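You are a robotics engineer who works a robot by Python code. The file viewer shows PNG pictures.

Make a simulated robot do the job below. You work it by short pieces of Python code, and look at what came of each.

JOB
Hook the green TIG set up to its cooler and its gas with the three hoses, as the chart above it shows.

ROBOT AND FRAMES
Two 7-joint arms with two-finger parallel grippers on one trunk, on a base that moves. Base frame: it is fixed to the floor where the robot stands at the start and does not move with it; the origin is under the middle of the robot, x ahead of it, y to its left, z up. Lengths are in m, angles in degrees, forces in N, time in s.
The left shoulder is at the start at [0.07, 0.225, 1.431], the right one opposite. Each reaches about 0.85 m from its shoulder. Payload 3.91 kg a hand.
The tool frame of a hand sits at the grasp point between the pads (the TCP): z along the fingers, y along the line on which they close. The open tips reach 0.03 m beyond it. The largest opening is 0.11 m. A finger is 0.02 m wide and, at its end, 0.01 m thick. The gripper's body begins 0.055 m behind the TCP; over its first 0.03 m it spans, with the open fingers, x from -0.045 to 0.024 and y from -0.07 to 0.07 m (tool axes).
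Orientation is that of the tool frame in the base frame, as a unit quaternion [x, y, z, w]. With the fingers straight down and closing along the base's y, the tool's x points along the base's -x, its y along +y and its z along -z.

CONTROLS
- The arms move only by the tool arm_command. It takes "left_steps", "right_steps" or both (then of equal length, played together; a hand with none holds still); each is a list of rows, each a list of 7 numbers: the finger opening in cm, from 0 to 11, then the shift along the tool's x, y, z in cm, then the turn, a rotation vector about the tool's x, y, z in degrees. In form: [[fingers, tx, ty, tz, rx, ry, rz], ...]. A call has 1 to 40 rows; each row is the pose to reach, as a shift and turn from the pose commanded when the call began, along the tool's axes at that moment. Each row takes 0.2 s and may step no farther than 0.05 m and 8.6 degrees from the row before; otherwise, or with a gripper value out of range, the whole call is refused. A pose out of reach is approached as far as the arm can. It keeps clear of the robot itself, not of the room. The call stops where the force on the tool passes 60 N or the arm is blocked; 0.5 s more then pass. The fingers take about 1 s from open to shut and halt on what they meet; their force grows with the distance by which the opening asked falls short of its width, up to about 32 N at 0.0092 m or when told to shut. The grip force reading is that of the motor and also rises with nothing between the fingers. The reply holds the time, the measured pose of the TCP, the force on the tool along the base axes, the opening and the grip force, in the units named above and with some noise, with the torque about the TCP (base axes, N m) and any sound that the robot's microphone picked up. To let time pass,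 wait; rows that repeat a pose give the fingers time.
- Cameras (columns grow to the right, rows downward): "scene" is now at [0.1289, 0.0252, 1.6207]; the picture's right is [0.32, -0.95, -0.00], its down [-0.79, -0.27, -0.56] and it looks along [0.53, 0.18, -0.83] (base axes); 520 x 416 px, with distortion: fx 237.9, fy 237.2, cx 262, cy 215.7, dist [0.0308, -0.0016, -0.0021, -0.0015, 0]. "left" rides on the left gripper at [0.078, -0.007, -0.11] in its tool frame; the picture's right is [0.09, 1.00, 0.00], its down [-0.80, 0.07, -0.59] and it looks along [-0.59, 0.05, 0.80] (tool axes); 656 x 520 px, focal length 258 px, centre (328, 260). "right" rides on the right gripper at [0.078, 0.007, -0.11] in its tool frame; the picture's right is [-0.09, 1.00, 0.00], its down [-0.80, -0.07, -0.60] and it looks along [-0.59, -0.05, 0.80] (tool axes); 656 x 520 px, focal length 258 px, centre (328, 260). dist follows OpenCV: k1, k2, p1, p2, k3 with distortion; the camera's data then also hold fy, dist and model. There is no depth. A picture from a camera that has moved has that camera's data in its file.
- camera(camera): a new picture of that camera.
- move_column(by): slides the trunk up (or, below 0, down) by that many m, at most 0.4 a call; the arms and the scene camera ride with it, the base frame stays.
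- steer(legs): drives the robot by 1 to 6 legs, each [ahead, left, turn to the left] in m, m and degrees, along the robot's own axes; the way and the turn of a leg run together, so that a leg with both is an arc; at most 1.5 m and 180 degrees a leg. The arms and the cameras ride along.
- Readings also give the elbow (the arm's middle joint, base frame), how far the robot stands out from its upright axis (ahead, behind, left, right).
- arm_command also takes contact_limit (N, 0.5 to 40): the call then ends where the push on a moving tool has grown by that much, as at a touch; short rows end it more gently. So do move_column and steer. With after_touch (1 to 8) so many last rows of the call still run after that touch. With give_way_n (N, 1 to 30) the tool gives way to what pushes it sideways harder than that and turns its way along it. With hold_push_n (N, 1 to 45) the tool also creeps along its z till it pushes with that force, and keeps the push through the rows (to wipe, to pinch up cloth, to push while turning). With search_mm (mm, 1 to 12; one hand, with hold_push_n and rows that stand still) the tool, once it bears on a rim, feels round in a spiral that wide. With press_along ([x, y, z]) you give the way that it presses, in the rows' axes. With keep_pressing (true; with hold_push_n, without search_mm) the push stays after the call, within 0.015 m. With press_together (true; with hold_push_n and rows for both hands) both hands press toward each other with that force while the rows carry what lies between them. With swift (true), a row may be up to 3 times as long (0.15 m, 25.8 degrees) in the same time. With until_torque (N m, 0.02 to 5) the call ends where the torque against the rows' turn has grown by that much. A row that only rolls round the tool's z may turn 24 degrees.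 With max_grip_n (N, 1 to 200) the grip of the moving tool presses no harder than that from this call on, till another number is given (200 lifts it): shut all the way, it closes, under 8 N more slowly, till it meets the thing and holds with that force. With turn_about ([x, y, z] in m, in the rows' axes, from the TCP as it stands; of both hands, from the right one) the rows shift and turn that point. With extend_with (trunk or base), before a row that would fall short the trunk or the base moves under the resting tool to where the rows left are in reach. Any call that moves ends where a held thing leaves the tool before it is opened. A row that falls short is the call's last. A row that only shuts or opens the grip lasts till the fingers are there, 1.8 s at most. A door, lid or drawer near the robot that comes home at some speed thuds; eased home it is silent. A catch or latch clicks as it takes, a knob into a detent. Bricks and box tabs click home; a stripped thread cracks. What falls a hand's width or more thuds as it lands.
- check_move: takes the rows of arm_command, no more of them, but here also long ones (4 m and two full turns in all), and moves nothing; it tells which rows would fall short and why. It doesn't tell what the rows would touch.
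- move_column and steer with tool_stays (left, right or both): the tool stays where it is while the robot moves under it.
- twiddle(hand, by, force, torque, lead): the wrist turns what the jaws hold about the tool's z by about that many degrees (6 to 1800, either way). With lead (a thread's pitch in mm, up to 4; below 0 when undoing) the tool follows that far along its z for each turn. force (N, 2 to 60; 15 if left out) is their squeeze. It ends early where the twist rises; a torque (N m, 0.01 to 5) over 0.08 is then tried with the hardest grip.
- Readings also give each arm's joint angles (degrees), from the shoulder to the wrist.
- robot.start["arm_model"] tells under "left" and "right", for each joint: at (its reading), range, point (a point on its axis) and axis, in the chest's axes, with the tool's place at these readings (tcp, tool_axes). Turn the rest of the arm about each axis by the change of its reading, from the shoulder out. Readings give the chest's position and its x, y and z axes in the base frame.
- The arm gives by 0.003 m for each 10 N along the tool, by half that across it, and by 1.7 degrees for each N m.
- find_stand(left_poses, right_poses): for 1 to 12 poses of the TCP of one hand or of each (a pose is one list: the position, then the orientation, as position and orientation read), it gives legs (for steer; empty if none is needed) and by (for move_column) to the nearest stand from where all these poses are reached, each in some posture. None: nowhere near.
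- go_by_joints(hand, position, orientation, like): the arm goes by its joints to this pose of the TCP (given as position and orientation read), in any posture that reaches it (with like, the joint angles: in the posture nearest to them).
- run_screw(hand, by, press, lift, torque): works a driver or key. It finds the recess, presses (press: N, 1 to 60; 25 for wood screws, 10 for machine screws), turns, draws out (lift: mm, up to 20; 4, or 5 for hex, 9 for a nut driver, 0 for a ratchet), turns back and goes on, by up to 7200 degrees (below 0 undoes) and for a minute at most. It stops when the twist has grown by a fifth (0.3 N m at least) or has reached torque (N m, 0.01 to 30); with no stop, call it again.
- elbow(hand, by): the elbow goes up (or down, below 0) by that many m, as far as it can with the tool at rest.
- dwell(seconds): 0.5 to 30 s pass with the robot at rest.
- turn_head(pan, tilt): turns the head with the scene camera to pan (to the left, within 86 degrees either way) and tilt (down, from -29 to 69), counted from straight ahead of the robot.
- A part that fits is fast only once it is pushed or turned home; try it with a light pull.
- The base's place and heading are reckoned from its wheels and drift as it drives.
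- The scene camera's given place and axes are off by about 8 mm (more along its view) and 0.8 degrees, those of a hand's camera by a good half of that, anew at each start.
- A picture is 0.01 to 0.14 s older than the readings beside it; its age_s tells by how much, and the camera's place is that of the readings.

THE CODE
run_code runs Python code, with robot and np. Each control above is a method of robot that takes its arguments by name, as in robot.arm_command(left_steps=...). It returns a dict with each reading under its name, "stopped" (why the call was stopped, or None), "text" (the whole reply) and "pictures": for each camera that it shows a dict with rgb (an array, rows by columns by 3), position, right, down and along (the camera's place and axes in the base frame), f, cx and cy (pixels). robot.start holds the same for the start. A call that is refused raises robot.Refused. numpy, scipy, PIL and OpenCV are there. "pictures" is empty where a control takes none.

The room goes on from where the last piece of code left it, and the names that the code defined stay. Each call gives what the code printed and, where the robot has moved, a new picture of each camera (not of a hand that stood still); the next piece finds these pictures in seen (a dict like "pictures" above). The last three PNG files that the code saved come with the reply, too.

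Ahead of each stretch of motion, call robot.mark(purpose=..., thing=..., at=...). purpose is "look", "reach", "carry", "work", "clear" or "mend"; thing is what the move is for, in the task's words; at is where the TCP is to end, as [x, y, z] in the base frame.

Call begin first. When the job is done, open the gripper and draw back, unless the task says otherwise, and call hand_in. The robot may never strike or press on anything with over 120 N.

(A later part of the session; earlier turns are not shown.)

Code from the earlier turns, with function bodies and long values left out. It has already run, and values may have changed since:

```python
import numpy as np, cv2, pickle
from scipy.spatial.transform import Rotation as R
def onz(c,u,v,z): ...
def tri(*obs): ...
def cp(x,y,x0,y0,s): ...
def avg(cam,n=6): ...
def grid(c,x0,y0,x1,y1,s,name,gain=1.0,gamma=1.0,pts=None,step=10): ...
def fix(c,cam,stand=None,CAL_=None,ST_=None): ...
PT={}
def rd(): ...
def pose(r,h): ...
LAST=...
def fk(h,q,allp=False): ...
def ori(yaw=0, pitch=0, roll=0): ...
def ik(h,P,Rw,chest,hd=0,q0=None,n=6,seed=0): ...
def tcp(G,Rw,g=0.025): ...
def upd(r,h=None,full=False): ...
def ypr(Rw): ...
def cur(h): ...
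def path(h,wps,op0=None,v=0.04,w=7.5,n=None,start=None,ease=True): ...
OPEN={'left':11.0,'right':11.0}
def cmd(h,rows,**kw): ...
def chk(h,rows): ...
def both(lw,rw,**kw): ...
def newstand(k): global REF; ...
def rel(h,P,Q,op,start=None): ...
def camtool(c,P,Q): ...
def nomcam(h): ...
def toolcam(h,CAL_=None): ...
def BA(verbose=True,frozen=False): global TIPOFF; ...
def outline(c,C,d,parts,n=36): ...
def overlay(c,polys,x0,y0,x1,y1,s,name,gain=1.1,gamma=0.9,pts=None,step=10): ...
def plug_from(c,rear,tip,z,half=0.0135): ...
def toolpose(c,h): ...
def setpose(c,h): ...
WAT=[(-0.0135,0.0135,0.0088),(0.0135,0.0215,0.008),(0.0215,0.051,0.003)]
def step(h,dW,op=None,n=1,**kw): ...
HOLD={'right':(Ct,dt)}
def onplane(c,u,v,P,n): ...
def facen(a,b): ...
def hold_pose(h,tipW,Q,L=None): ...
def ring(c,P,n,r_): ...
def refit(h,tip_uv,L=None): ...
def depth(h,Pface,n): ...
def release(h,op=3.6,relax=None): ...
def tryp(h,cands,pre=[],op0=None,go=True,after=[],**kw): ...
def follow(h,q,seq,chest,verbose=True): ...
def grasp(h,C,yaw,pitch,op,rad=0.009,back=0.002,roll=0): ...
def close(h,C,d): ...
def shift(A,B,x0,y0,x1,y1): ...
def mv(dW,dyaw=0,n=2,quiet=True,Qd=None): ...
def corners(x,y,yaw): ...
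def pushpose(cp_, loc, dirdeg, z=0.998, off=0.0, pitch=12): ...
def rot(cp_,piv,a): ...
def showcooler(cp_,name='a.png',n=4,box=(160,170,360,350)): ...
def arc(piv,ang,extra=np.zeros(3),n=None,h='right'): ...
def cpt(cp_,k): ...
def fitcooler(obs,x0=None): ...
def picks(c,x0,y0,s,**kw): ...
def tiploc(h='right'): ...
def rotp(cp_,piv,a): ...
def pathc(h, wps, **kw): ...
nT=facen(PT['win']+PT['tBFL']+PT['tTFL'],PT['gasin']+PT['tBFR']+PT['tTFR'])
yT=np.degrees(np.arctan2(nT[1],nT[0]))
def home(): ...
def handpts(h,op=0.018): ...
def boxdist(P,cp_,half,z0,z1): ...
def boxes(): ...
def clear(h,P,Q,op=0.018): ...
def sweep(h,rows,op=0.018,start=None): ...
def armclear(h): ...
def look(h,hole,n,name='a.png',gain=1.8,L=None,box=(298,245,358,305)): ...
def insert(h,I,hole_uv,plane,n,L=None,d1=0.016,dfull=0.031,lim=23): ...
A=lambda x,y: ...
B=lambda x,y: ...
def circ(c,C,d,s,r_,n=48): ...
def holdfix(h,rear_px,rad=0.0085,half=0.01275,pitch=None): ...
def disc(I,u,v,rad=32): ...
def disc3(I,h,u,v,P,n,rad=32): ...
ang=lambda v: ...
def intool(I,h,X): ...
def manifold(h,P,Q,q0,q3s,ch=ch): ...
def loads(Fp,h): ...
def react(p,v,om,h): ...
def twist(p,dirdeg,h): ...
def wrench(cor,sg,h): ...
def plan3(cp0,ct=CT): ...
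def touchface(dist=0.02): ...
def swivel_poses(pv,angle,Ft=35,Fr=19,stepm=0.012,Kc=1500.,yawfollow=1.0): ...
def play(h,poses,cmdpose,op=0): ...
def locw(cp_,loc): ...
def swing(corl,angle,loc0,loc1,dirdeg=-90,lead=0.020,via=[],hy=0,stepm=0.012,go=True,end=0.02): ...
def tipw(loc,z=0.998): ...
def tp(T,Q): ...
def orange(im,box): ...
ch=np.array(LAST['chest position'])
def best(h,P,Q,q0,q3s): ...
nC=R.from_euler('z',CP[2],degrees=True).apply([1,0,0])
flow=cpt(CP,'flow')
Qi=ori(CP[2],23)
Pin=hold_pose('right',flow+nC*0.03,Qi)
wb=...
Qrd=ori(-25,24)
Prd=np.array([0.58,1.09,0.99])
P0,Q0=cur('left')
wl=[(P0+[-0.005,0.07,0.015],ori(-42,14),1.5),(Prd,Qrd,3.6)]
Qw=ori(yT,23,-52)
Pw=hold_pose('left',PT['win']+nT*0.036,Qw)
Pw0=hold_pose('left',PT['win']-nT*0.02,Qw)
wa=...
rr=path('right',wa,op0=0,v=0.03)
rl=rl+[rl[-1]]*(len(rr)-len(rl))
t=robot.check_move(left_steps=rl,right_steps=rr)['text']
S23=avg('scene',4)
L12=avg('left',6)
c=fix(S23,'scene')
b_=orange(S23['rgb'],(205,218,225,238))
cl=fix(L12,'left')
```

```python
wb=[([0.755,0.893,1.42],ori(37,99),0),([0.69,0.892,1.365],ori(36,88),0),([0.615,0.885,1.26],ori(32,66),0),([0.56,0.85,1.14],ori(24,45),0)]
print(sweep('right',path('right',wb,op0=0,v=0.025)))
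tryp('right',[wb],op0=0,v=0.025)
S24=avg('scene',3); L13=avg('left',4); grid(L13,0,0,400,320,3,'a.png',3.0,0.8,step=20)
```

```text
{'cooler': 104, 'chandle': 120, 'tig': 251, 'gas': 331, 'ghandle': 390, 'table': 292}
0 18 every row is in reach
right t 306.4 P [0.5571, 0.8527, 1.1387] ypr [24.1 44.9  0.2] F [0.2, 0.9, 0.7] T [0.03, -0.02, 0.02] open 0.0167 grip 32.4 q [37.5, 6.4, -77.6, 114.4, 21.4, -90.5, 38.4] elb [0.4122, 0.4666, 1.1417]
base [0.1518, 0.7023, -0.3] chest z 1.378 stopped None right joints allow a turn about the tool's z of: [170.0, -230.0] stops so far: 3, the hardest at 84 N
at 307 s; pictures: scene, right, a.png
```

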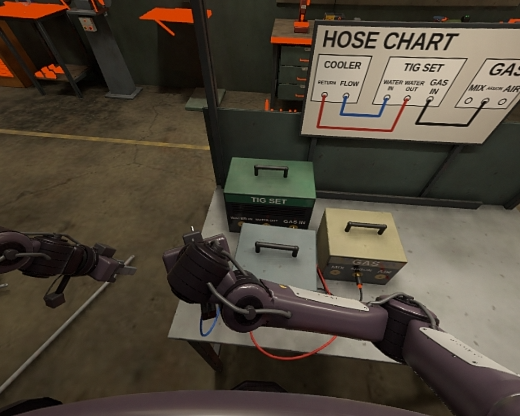

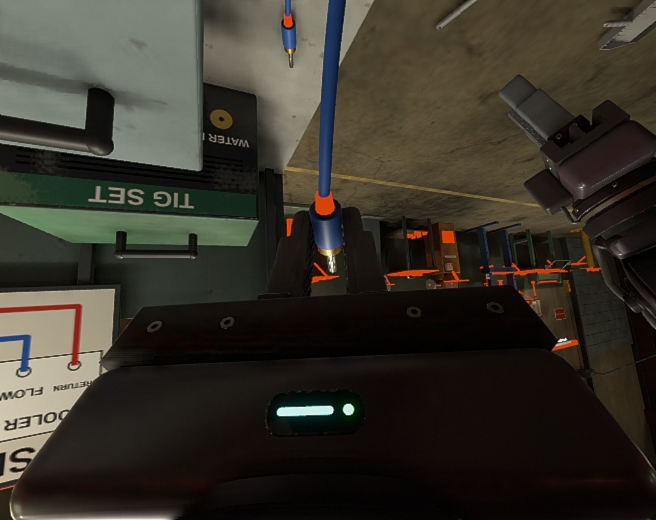

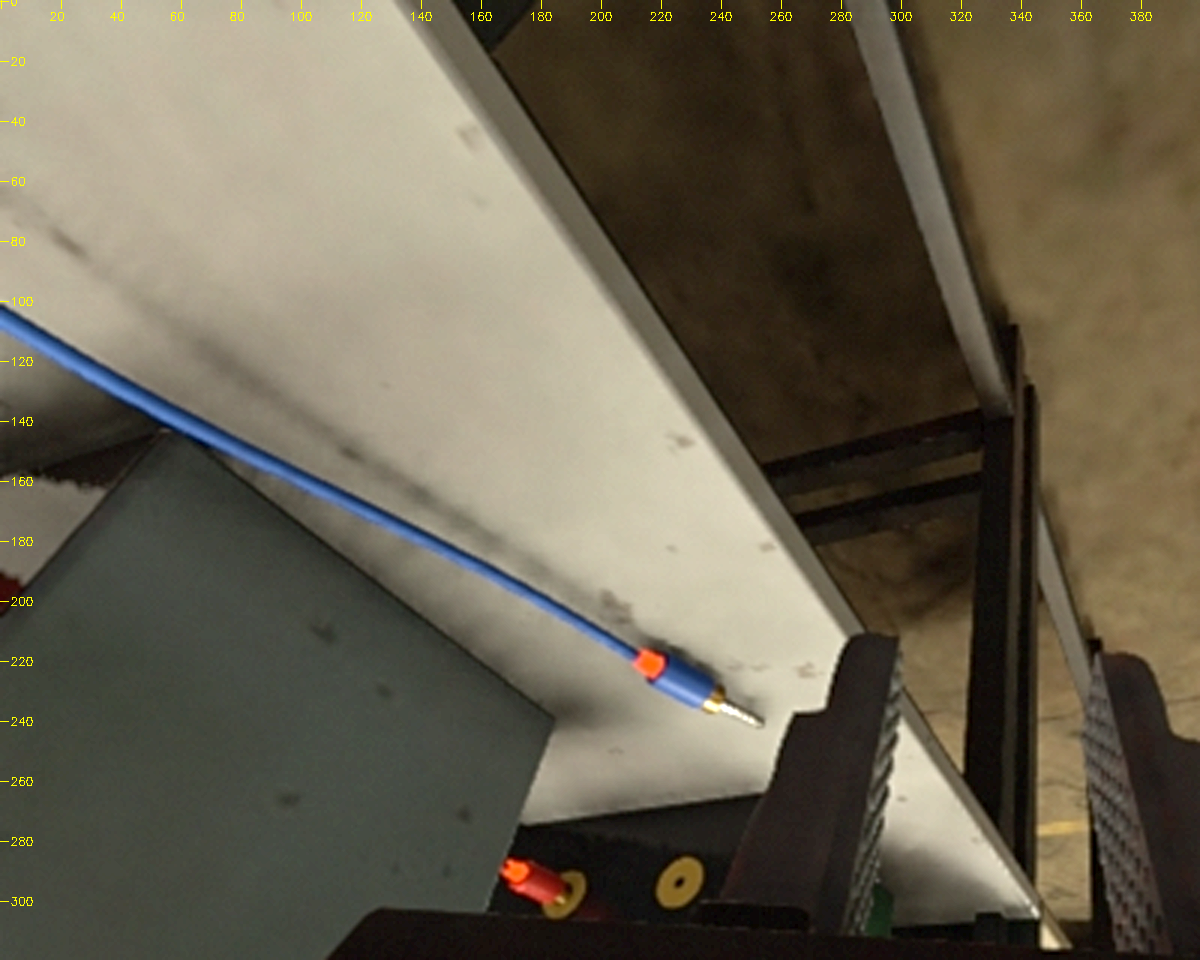

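```python
cl=fix(L13,'left'); print(onz(cl,216.5,220.5,.829),onz(cl,254,240.8,.829))
Ppre=hold_pose('right',flow-nC*0.024,Qi)
wc=[([0.485,0.73,1.04],ori(9,26),0),(Ppre+[0.0,0.012,0.035],Qi,0),(Ppre,Qi,0)]
print(sweep('right',path('right',wc,op0=0,v=0.025)))
k=tryp('right',[wc],op0=0,v=0.025,after=[(Pin+nC*0.01,Qi,0)])
R38=look('right',flow,nC,box=(300,245,360,305),gain=1.6)
L14=avg('left',4); grid(L14,0,0,400,320,3,'b.png',3.0,0.8,step=20)
```

```text
[0.6931 0.8696 0.829 ] [0.7539 0.8916 0.829 ]
{'cooler': 18, 'chandle': 83, 'tig': 258, 'gas': 203, 'ghandle': 299, 'table': 51}
0 15 every row is in reach
right t 310.1 P [0.4455, 0.639, 0.9007] ypr [-4.9 23.   0.3] F [-0.4, -0.7, -0.2] T [0.03, -0.03, -0.01] open 0.0167 grip 31.5 q [15.5, 38.5, -86.6, 118.1, 32.0, -79.4, 60.5] elb [0.2884, 0.3084, 1.1399]
base [0.1518, 0.7023, -0.3] chest z 1.3766 stopped None right joints allow a turn about the tool's z of: [200.0, -360.0] stops so far: 3, the hardest at 84 N
P [0.4453 0.6392 0.9017] [-5.  23.1  0.2] tip [0.5035 0.6342 0.8793] hole-tip [ 0.0204 -0.0008  0.0007] hole px [335.5568 278.661 ] tip px [332.7179 266.2331]
at 311 s; pictures: scene, right, a.png, b.png
```

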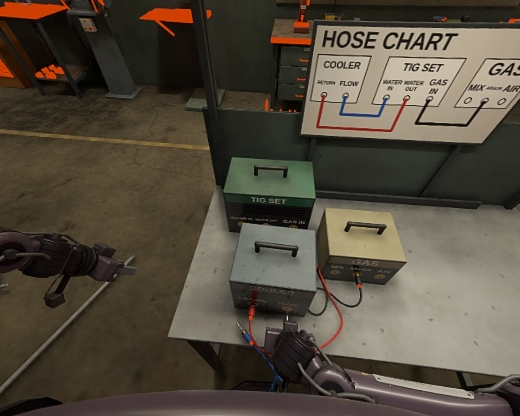

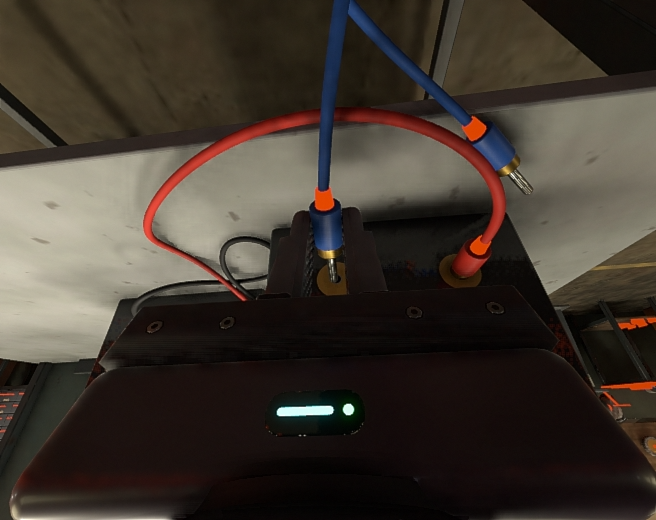

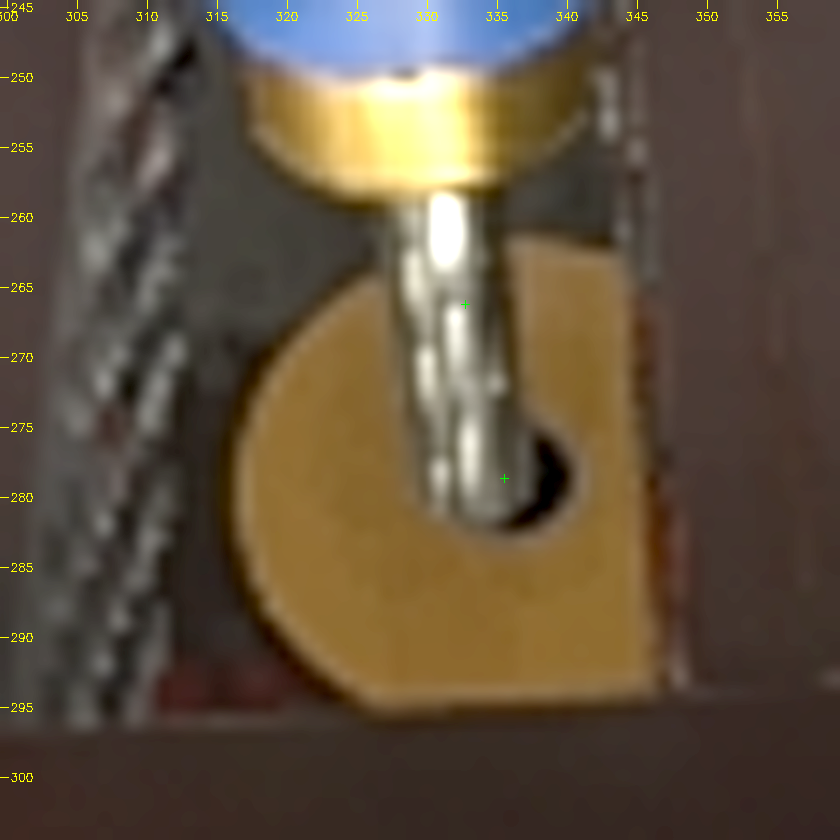

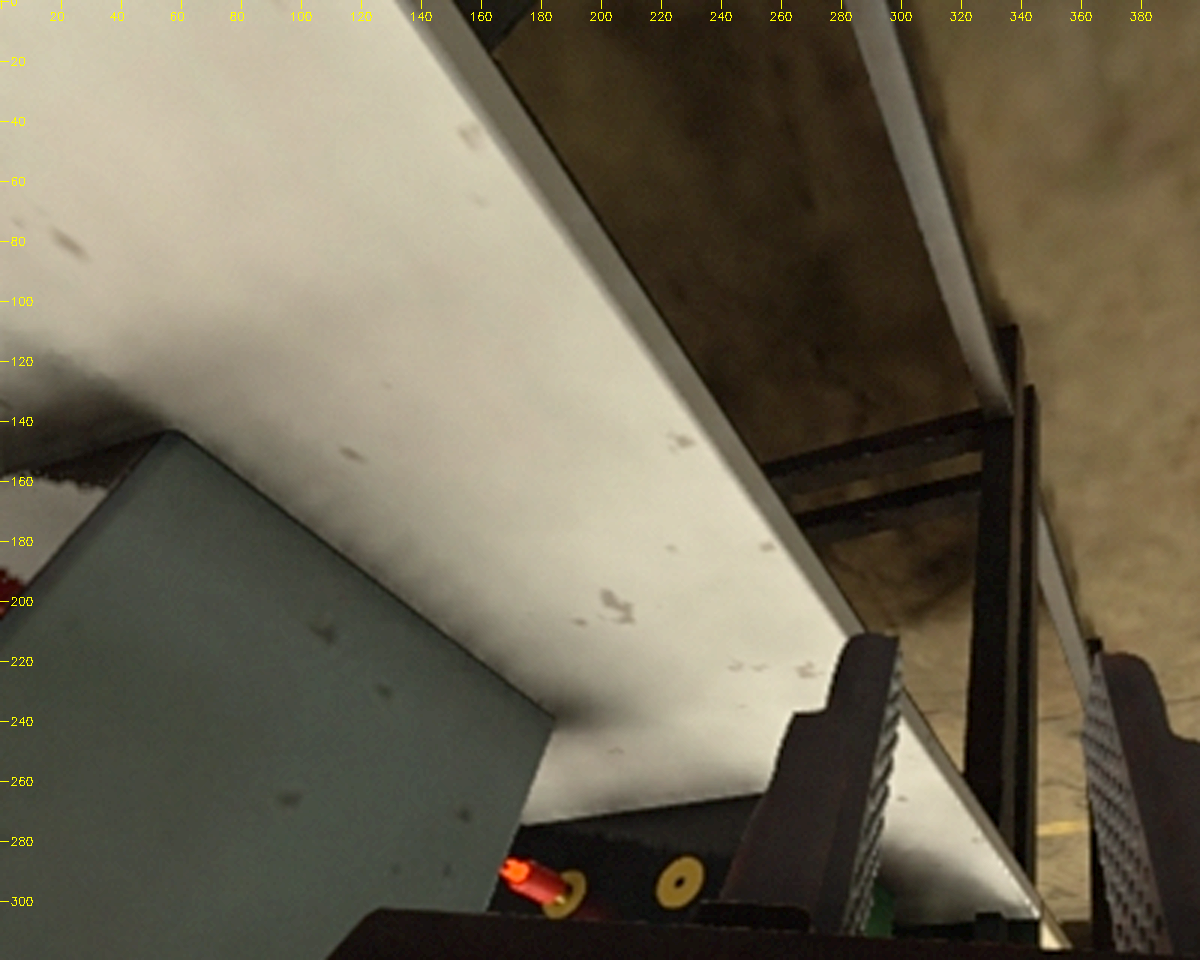

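```python
S25=avg('scene',8); grid(S25,210,295,330,405,9,'a.png',1.3,0.8,step=10)
grid(R38,280,0,560,300,3,'b.png',1.4,0.8,step=20)
cs=fix(S25,'scene'); cr=fix(R38,'right'); b_=orange(S25['rgb'],(244,335,258,348)); print(b_)
print(tri((cs,b_[0]-.7,b_[1]-.6),(cr,475,129)))
```

```text
[252.3456 341.511 ]
(array([0.4435, 0.7328, 0.8291]), array([0.0019, 0.0019]))
at 311 s; pictures: a.png, b.png
```

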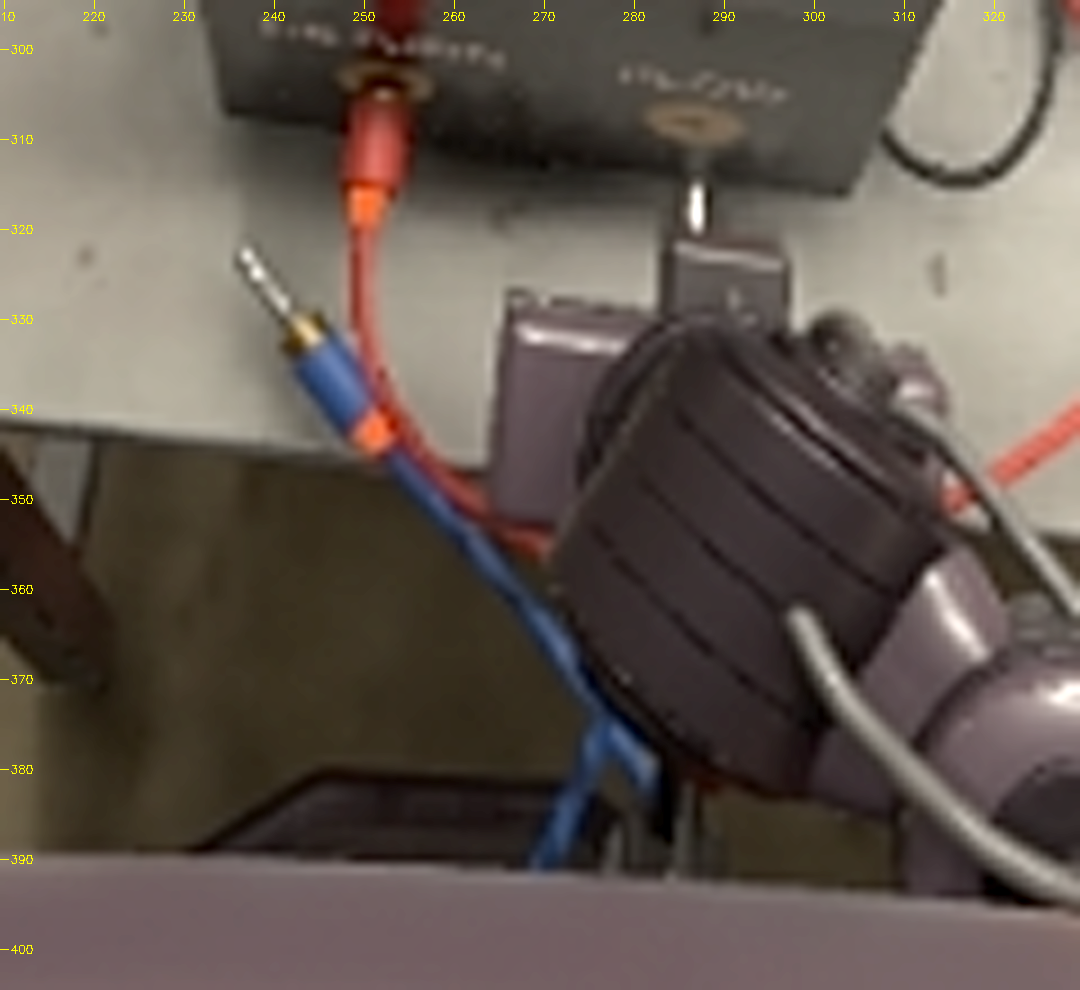

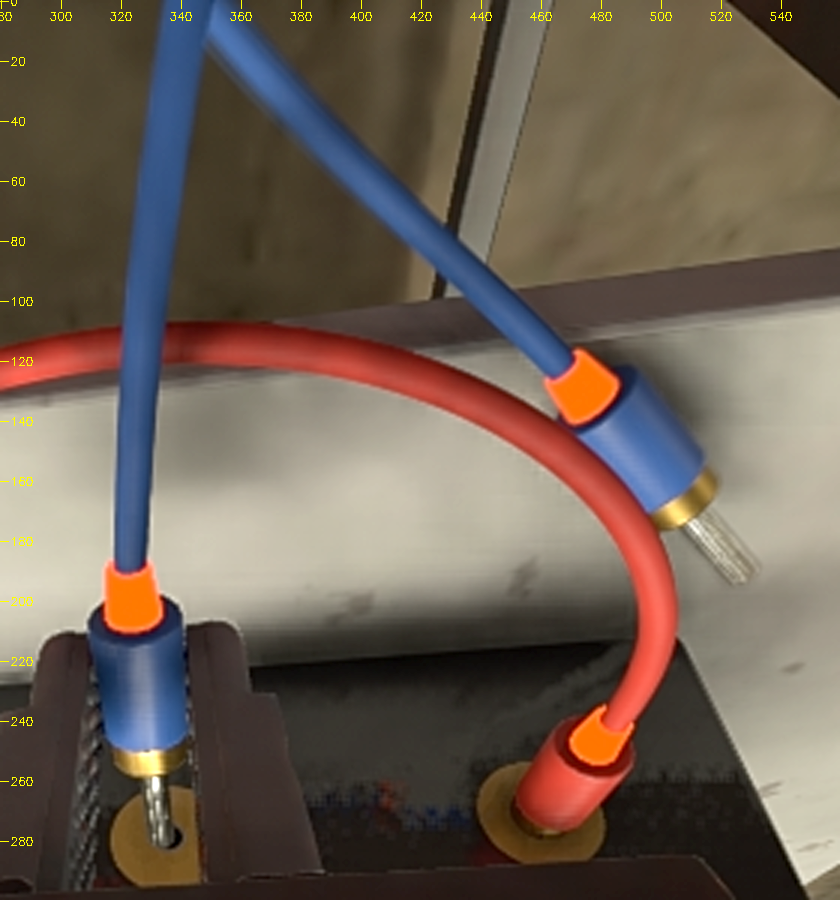

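```python
def plugclear(h,rows):
    P0,Q0=cur(h); Ct,dt=HOLD[h]; m={}
    for r_ in rows:
        P=P0+Q0.apply(np.array(r_[1:4])/100); Q=Q0*R.from_rotvec(r_[4:],degrees=True); X=P+Q.apply(Ct+np.outer([-0.02,0,0.025,0.052],dt))
        for k,b in boxes().items(): m[k]=min(m.get(k,999),round(1000*boxdist(X,*b)))
    return m
print(refit('right',(333.2,277.3)))
w=[([0.447,0.655,0.99],ori(5,23),0),([0.465,0.70,1.085],ori(18,28),0),([0.56,0.77,1.13],ori(26,32),0)]
rows=path('right',w,op0=0,v=0.025); print(sweep('right',rows),plugclear('right',rows))
robot.mark(purpose='mend',thing='blue hose free end',at=[0.56,0.77,1.13])
tryp('right',[w],op0=0,v=0.025)
S26=avg('scene',3); L15=avg('left',4); grid(L15,0,0,400,320,3,'a.png',3.0,0.8,step=20); grid(S26,170,250,330,400,6,'b.png',1.3,0.8,step=20)
```

```text
turned [-11.5048  -0.0617] grip pitch 10.681811509804541
10.681811509804541
{'cooler': 48, 'chandle': 60, 'tig': 247, 'gas': 199, 'ghandle': 294, 'table': 64} {'cooler': 20, 'chandle': 78, 'tig': 232, 'gas': 189, 'ghandle': 295}
0 14 every row is in reach
right t 314.9 P [0.5586, 0.7699, 1.1309] ypr [25.8 31.8 -0.1] F [0.5, 0.7, -0.5] T [0.04, 0.0, -0.04] open 0.0167 grip 32.2 q [13.9, 4.0, -49.6, 122.9, -1.4, -99.7, 27.0] elb [0.3099, 0.4721, 1.0889]
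base [0.1518, 0.7023, -0.3] chest z 1.3759 stopped None right joints allow a turn about the tool's z of: [180.0, -10.0] stops so far: 3, the hardest at 84 N
at 315 s; pictures: scene, right, a.png, b.png
```

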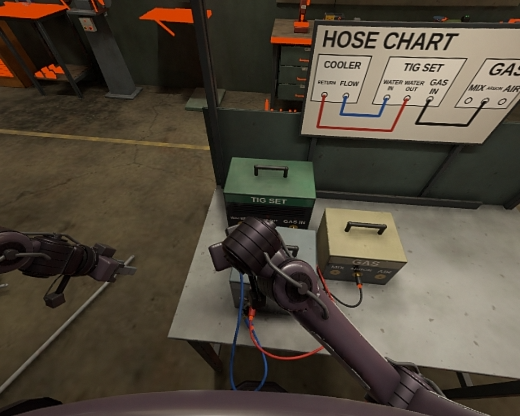

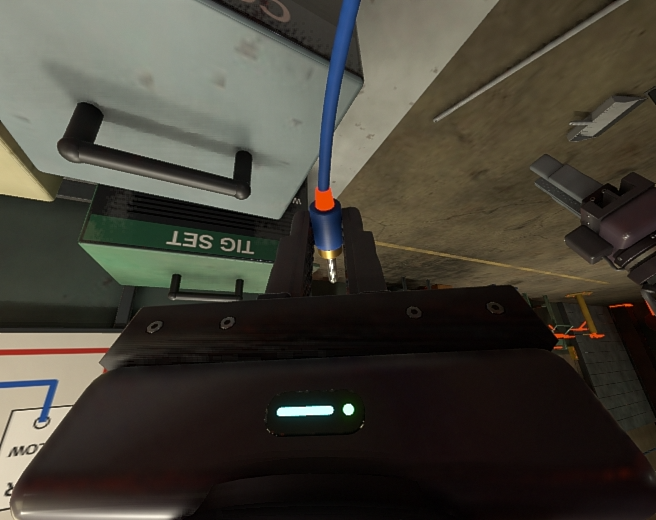

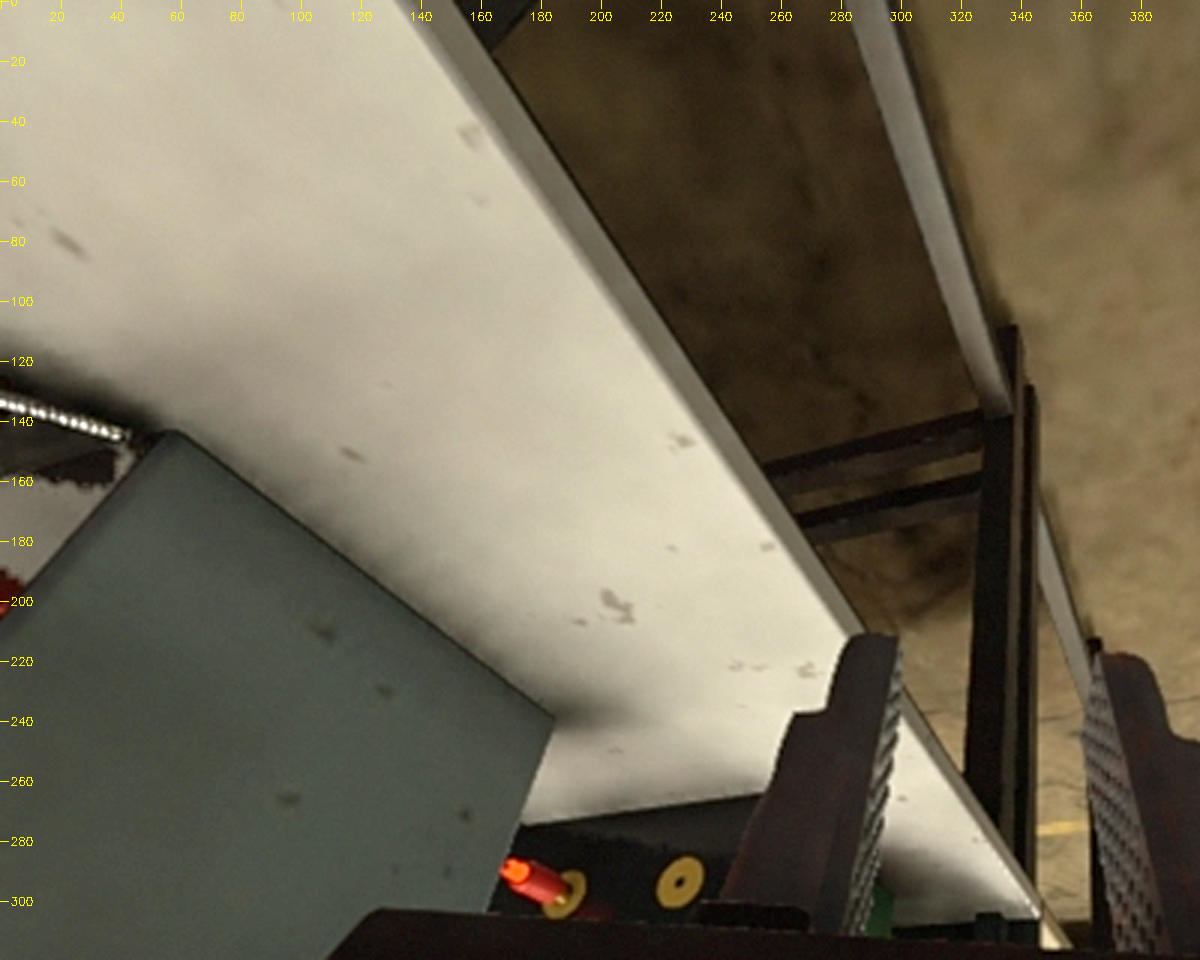

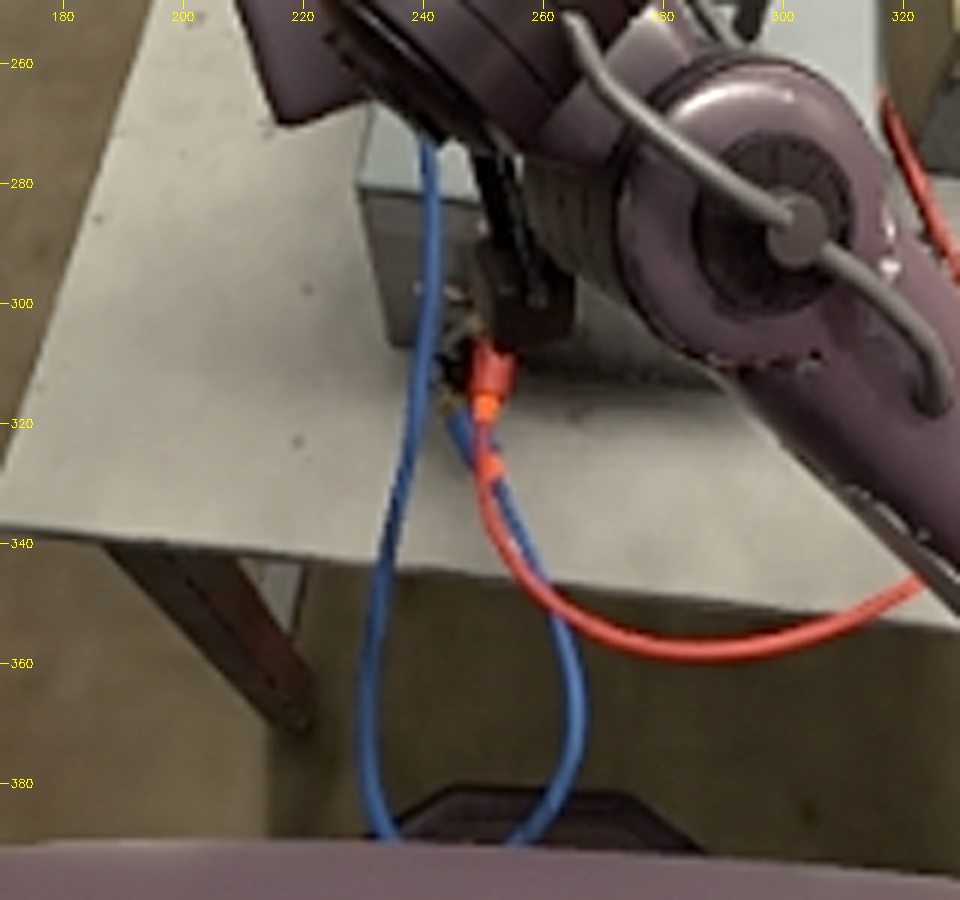

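```python
cands=[[([0.53,0.87,1.17],ori(12,42),0),([0.55,0.92,1.30],ori(25,68),0),([0.63,0.92,1.45],ori(35,92),0),([0.77,0.91,1.47],ori(37,101),0)],
       [([0.55,0.86,1.17],ori(18,42),0),([0.57,0.90,1.30],ori(30,68),0),([0.65,0.91,1.45],ori(37,92),0),([0.77,0.91,1.47],ori(37,101),0)]]
robot.mark(purpose='mend',thing='blue hose free end',at=[0.77,0.91,1.47])
tryp('right',cands,op0=0,v=0.024)
S27=robot.camera(camera='scene')['pictures']['scene']; grid(S27,150,150,330,350,5,'b.png',1.3,0.8,step=20)
```

```text
0 25 every row is in reach
right t 320.4 P [0.7695, 0.9096, 1.4708] ypr [ 36.9 101.1   0.2] F [-0.8, -0.1, -0.4] T [0.01, 0.02, 0.03] open 0.0167 grip 32.1 q [79.4, 5.9, -70.9, 87.2, 7.4, -39.1, 65.2] elb [0.5192, 0.4658, 1.3253]
base [0.1518, 0.7023, -0.3] chest z 1.3749 stopped None right joints allow a turn about the tool's z of: [90.0, -200.0] stops so far: 3, the hardest at 84 N
at 321 s; pictures: scene, right, b.png
```

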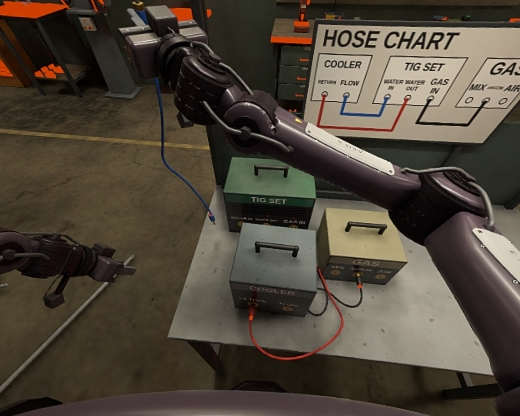

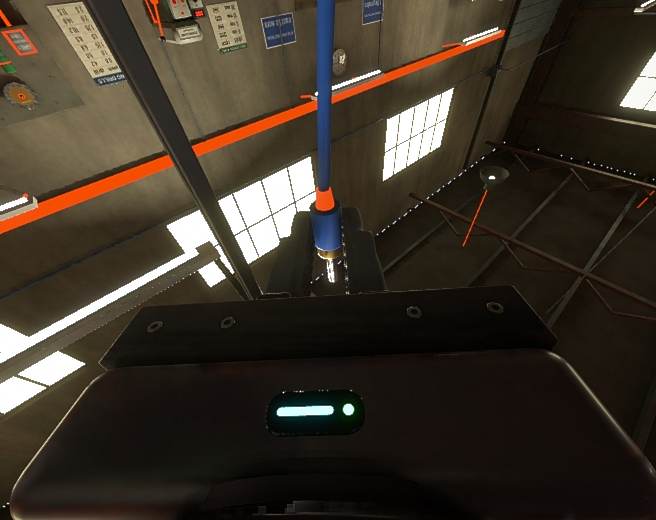

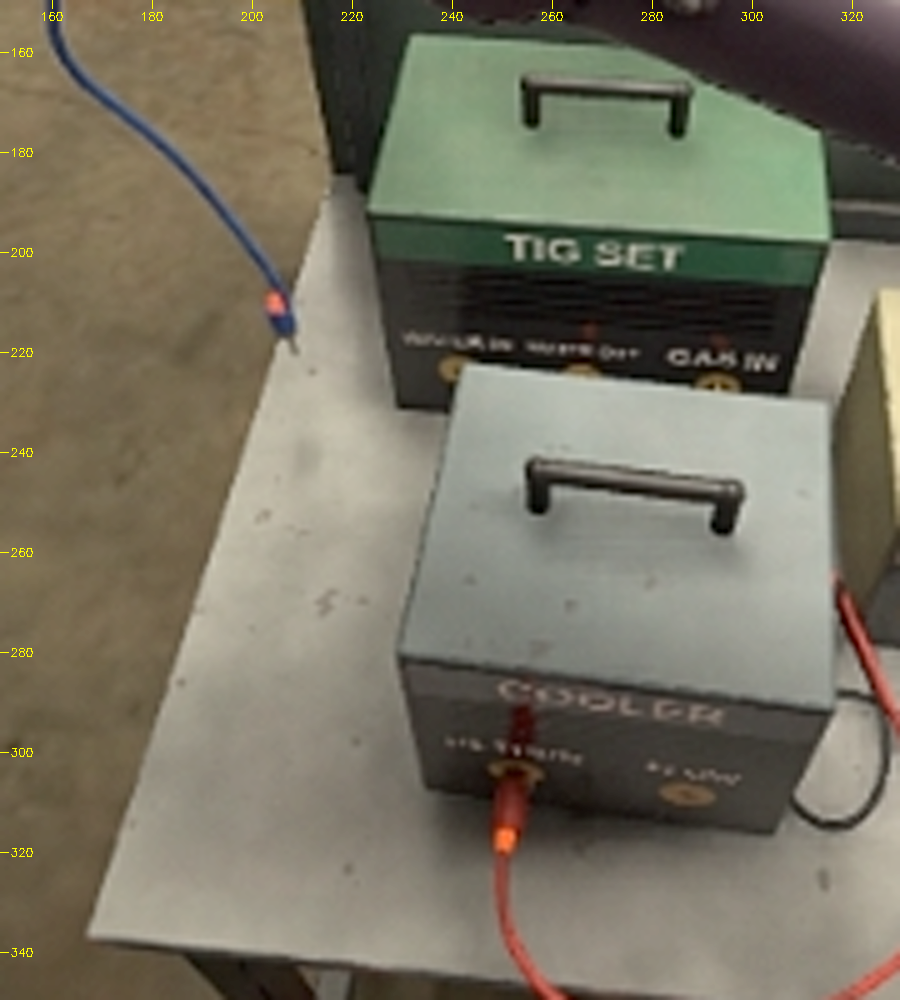

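```python
def watch(n=16,z=0.94):
    out=[]
    for i in range(n):
        I=robot.camera(camera='scene')['pictures']['scene']; c=fix(I,'scene'); im=I['rgb'].astype(float); b_=orange(I['rgb'],(185,195,228,262)); out.append(onz(c,b_[0]-.7,b_[1]-.6,z)[:2])
    return np.array(out)
print(watch(30).round(3).tolist())
```

```text
[[0.819, 0.957], [0.831, 0.947], [0.832, 0.933], [0.823, 0.917], [0.806, 0.904], [0.79, 0.889], [0.77, 0.89], [0.754, 0.897], [0.748, 0.909], [0.749, 0.92], [0.758, 0.935], [0.766, 0.943], [0.785, 0.952], [0.804, 0.955], [0.82, 0.951], [0.826, 0.94], [0.827, 0.931], [0.819, 0.917], [0.802, 0.903], [0.799, 0.895], [0.77, 0.893], [0.761, 0.897], [0.753, 0.907], [0.752, 0.921], [0.761, 0.934], [0.779, 0.947], [0.792, 0.951], [0.807, 0.95], [0.818, 0.944], [0.822, 0.933]]
at 326 s; pictures: none, as the robot has not moved
```

```python
pre_=[([0.762,0.902,1.425],ori(35,97),0),([0.70,0.90,1.375],ori(30,84),0),([0.63,0.87,1.30],ori(20,66),0)]
cands=[pre_+[([0.60,0.75,1.235],ori(0,56),0)],pre_+[([0.61,0.75,1.235],ori(10,56),0)],pre_+[([0.62,0.75,1.235],ori(20,56),0)]]
robot.mark(purpose='mend',thing='blue hose free end',at=[0.60,0.75,1.235])
tryp('right',cands,op0=0,v=0.022)
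S28=avg('scene',3); L16=avg('left',4); grid(L16,0,0,400,320,3,'a.png',3.0,0.8,step=20); grid(S28,150,180,330,380,5,'b.png',1.3,0.8,step=20)
```

```text
0 18 every row is in reach
right t 329.8 P [0.5997, 0.7482, 1.2342] ypr [ 0.2 55.9  0.1] F [-0.3, -0.6, 0.2] T [-0.01, 0.0, -0.01] open 0.0167 grip 31.8 q [49.9, 15.1, -69.6, 125.0, -1.8, -108.2, 72.0] elb [0.4543, 0.4171, 1.1913]
base [0.1518, 0.7023, -0.3] chest z 1.3771 stopped None right joints allow a turn about the tool's z of: [120.0, -40.0] stops so far: 3, the hardest at 84 N
at 330 s; pictures: scene, right, a.png, b.png
```

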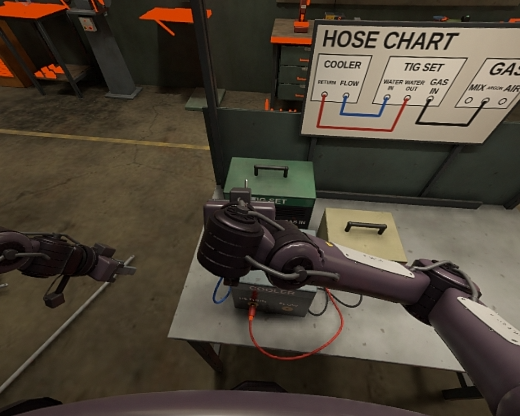

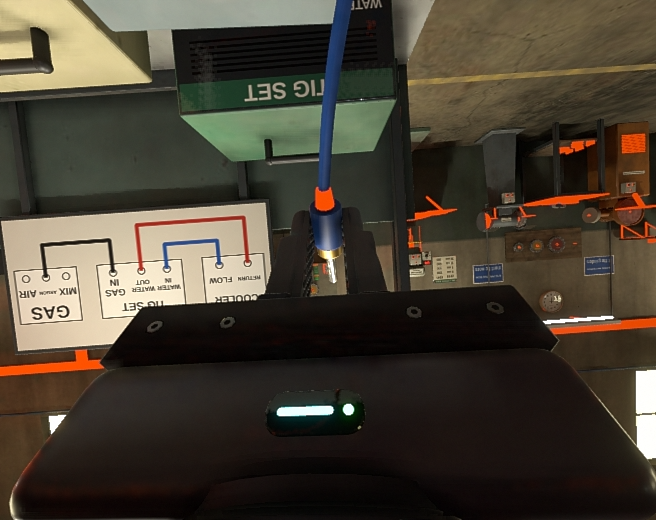

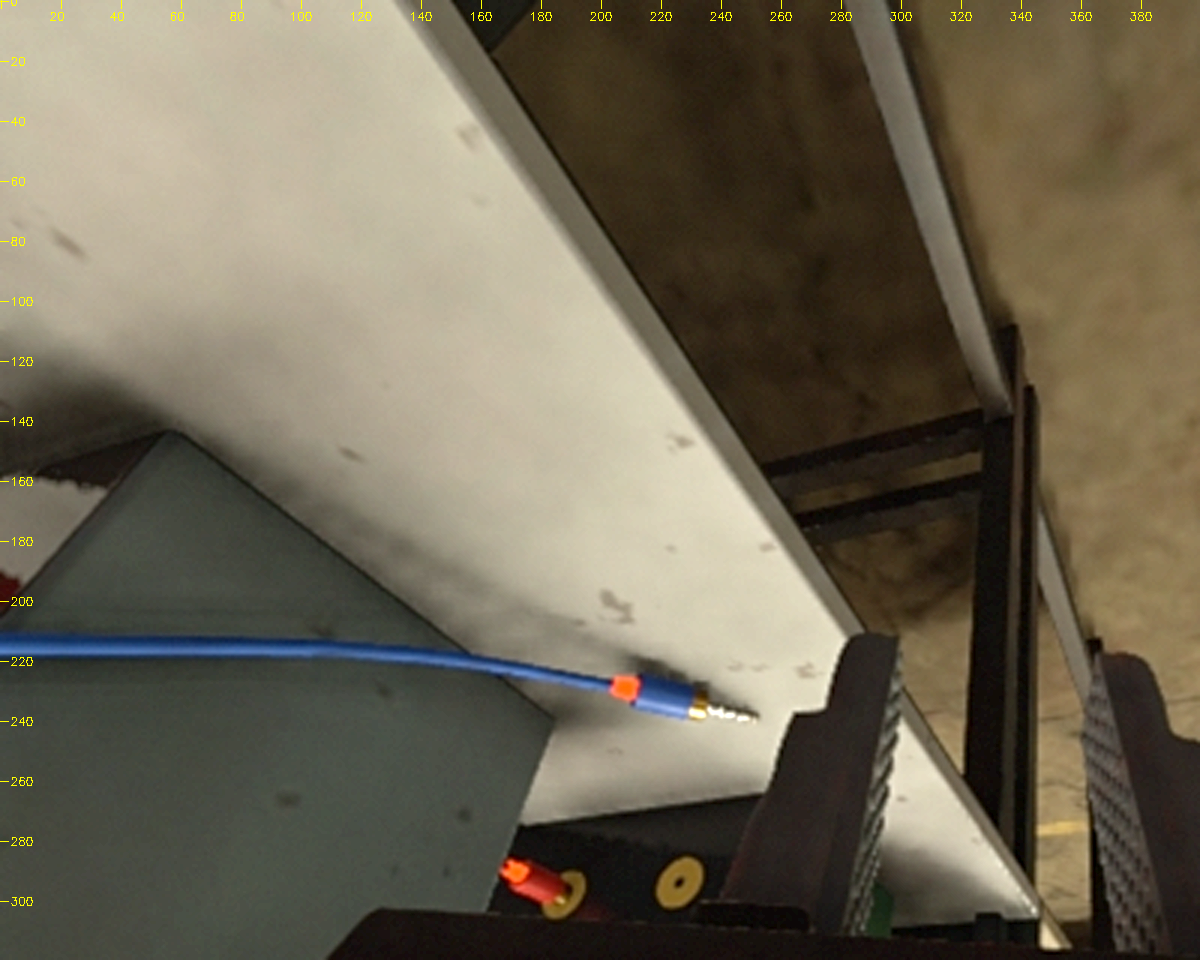

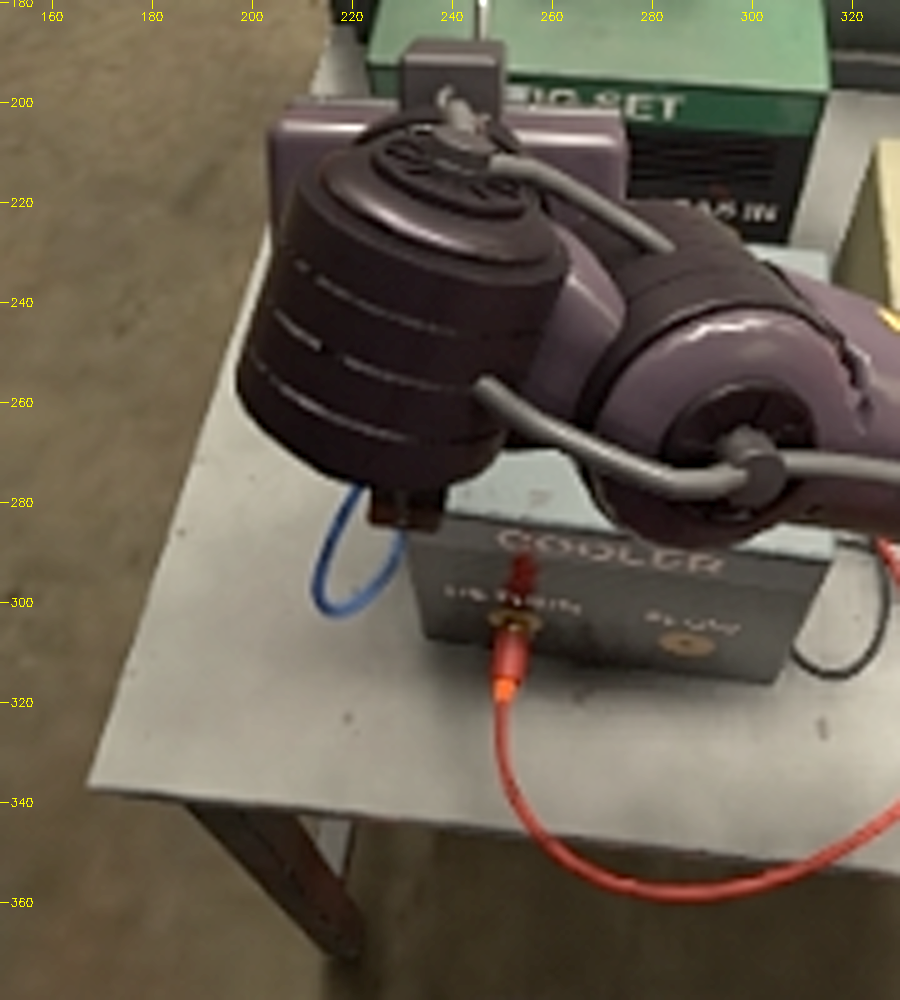

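```python
cl=fix(L16,'left'); tipw_=onz(cl,252.3,238.5,.8232); print('tip',tipw_,'shadow',onz(cl,213,222,.82),onz(cl,234,229.5,.82))
for z in (0.829,0.835,0.84,0.845,0.85,0.86):
    B=onz(cl,208.5,229,z); d_=tipw_-B; print(z,B.round(3),'len %.4f yaw %.0f tilt %.0f'%(np.linalg.norm(d_),ang(d_),np.degrees(np.arcsin(d_[2]/np.linalg.norm(d_)))))
grid(L16,190,210,270,260,14,'a.png',3.0,0.8,step=10)
```

```text
tip [0.7544 0.8868 0.8232] shadow [0.7029 0.8515 0.82  ] [0.7284 0.8702 0.82  ]
0.829 [0.706 0.843 0.829] len 0.0654 yaw 42 tilt -5
0.835 [0.7   0.851 0.835] len 0.0663 yaw 34 tilt -10
0.84 [0.695 0.857 0.84 ] len 0.0685 yaw 27 tilt -14
0.845 [0.69  0.863 0.845] len 0.0719 yaw 20 tilt -18
0.85 [0.685 0.87  0.85 ] len 0.0763 yaw 14 tilt -21
0.86 [0.675 0.883 0.86 ] len 0.0877 yaw 3 tilt -25
at 330 s; pictures: a.png
```

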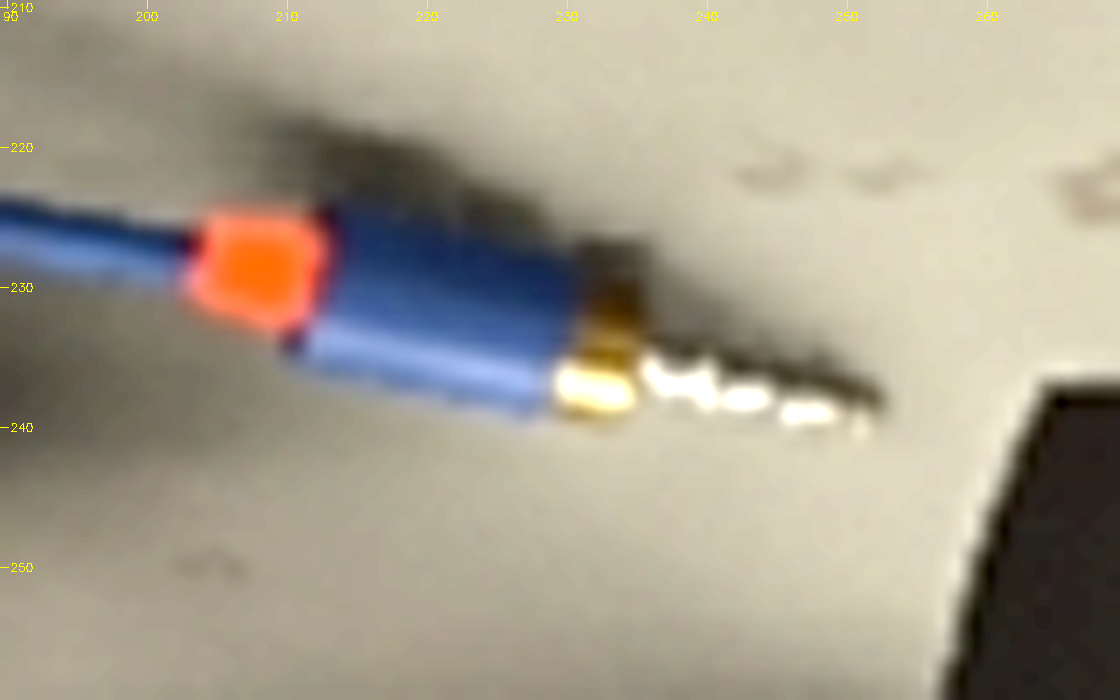

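```python
d5=R.from_euler('zy',[0,0]).apply(np.array([np.cos(np.radians(29))*np.cos(np.radians(13)),np.sin(np.radians(29))*np.cos(np.radians(13)),-np.sin(np.radians(13))])); C5=tipw_-0.0505*d5; print(C5)
for yg in (10,16,22):
    Qg=ori(yg,12); Tk=tcp(C5,Qg,0.020); print(yg,Tk,clear('left',Tk,Qg,0.04),clear('left',Tk+[0,0,0.045],Qg,0.04))
Qg=ori(16,12); Tk=tcp(C5,Qg,0.020)
wl=[([0.675,0.97,0.945],ori(0,16),4),(Tk+[0,0.008,0.045],Qg,4)]
rows=path('left',wl,op0=3.6,v=0.028); print(sweep('left',rows,0.04)); chk('left',rows+[rel('left',Tk,Qg,4)])
follow('left',np.array(LAST['left_joint angles']),[(a_,b_) for a_,b_,_ in wl]+[(Tk,Qg)],ch);
```

```text
[0.7113 0.8629 0.8346]
10 [0.7072 0.8622 0.8541] {'cooler': 12, 'chandle': 68, 'tig': 80, 'gas': 276, 'ghandle': 337, 'table': 3} {'cooler': 12, 'chandle': 70, 'tig': 80, 'gas': 277, 'ghandle': 336, 'table': 48}
16 [0.7073 0.8618 0.8541] {'cooler': 9, 'chandle': 62, 'tig': 75, 'gas': 273, 'ghandle': 333, 'table': 3} {'cooler': 9, 'chandle': 64, 'tig': 75, 'gas': 273, 'ghandle': 331, 'table': 48}
22 [0.7075 0.8614 0.8541] {'cooler': 6, 'chandle': 58, 'tig': 71, 'gas': 271, 'ghandle': 328, 'table': 3} {'cooler': 6, 'chandle': 59, 'tig': 71, 'gas': 271, 'ghandle': 327, 'table': 48}
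{'cooler': 17, 'chandle': 71, 'tig': 75, 'gas': 281, 'ghandle': 339, 'table': 48}
12 rows: every row is in reach
0.0 [ 63.  53. -87.  91. -57. -25. 120.] elbow [0.4  1.16 1.29]
0.0 [ 52.  28. -69.  68. -66. -39. 130.] elbow [0.44 1.05 1.21]
0.0 [ 45.  23. -63.  60. -58. -43. 118.] elbow [0.43 1.03 1.18]
at 330 s; pictures: scene
```

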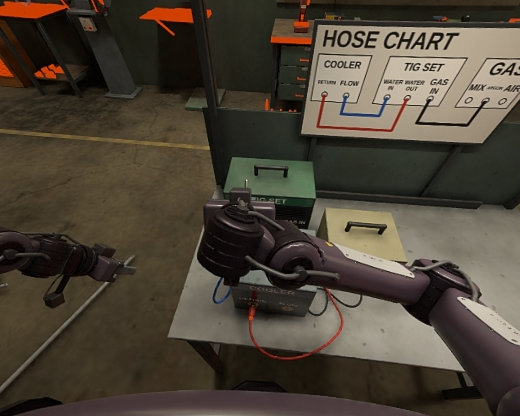

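```python
Qg=ori(18,12,-8); Tk=tcp(C5,Qg,0.022); print(clear('left',Tk,Qg,0.036))
robot.mark(purpose='reach',thing='second blue hose plug',at=[float(x) for x in Tk])
wl=[([0.675,0.97,0.945],ori(0,16,-5),3.8),(Tk+[0,0.008,0.04],Qg,3.8)]
tryp('left',[wl],op0=3.6,v=0.028,after=[(Tk,Qg,3.8)])
L17=avg('left',8); c=fix(L17,'left'); print(armclear('left'))
overlay(c,outline(c,C5,d5,WAT),270,130,390,270,7,'a.png',3.0,0.8)
```

```text
{'cooler': 22, 'chandle': 86, 'tig': 78, 'gas': 285, 'ghandle': 347, 'table': 1}
0 11 every row is in reach
left t 332.8 P [0.7045, 0.8709, 0.8955] ypr [17.9 12.  -7.7] F [0.5, 0.3, -0.4] T [0.01, -0.01, -0.02] open 0.0379 grip 0.0 q [74.6, 32.4, -110.6, 77.5, -46.6, -14.1, 152.3] elb [0.4795, 1.0727, 1.3026]
base [0.1518, 0.7023, -0.3] chest z 1.3785 stopped None left joints allow a turn about the tool's z of: [340.0, -170.0] stops so far: 3, the hardest at 84 N
{'cooler': 62, 'chandle': 97, 'tig': 127, 'gas': 323, 'ghandle': 376}
at 333 s; pictures: scene, left, a.png
```

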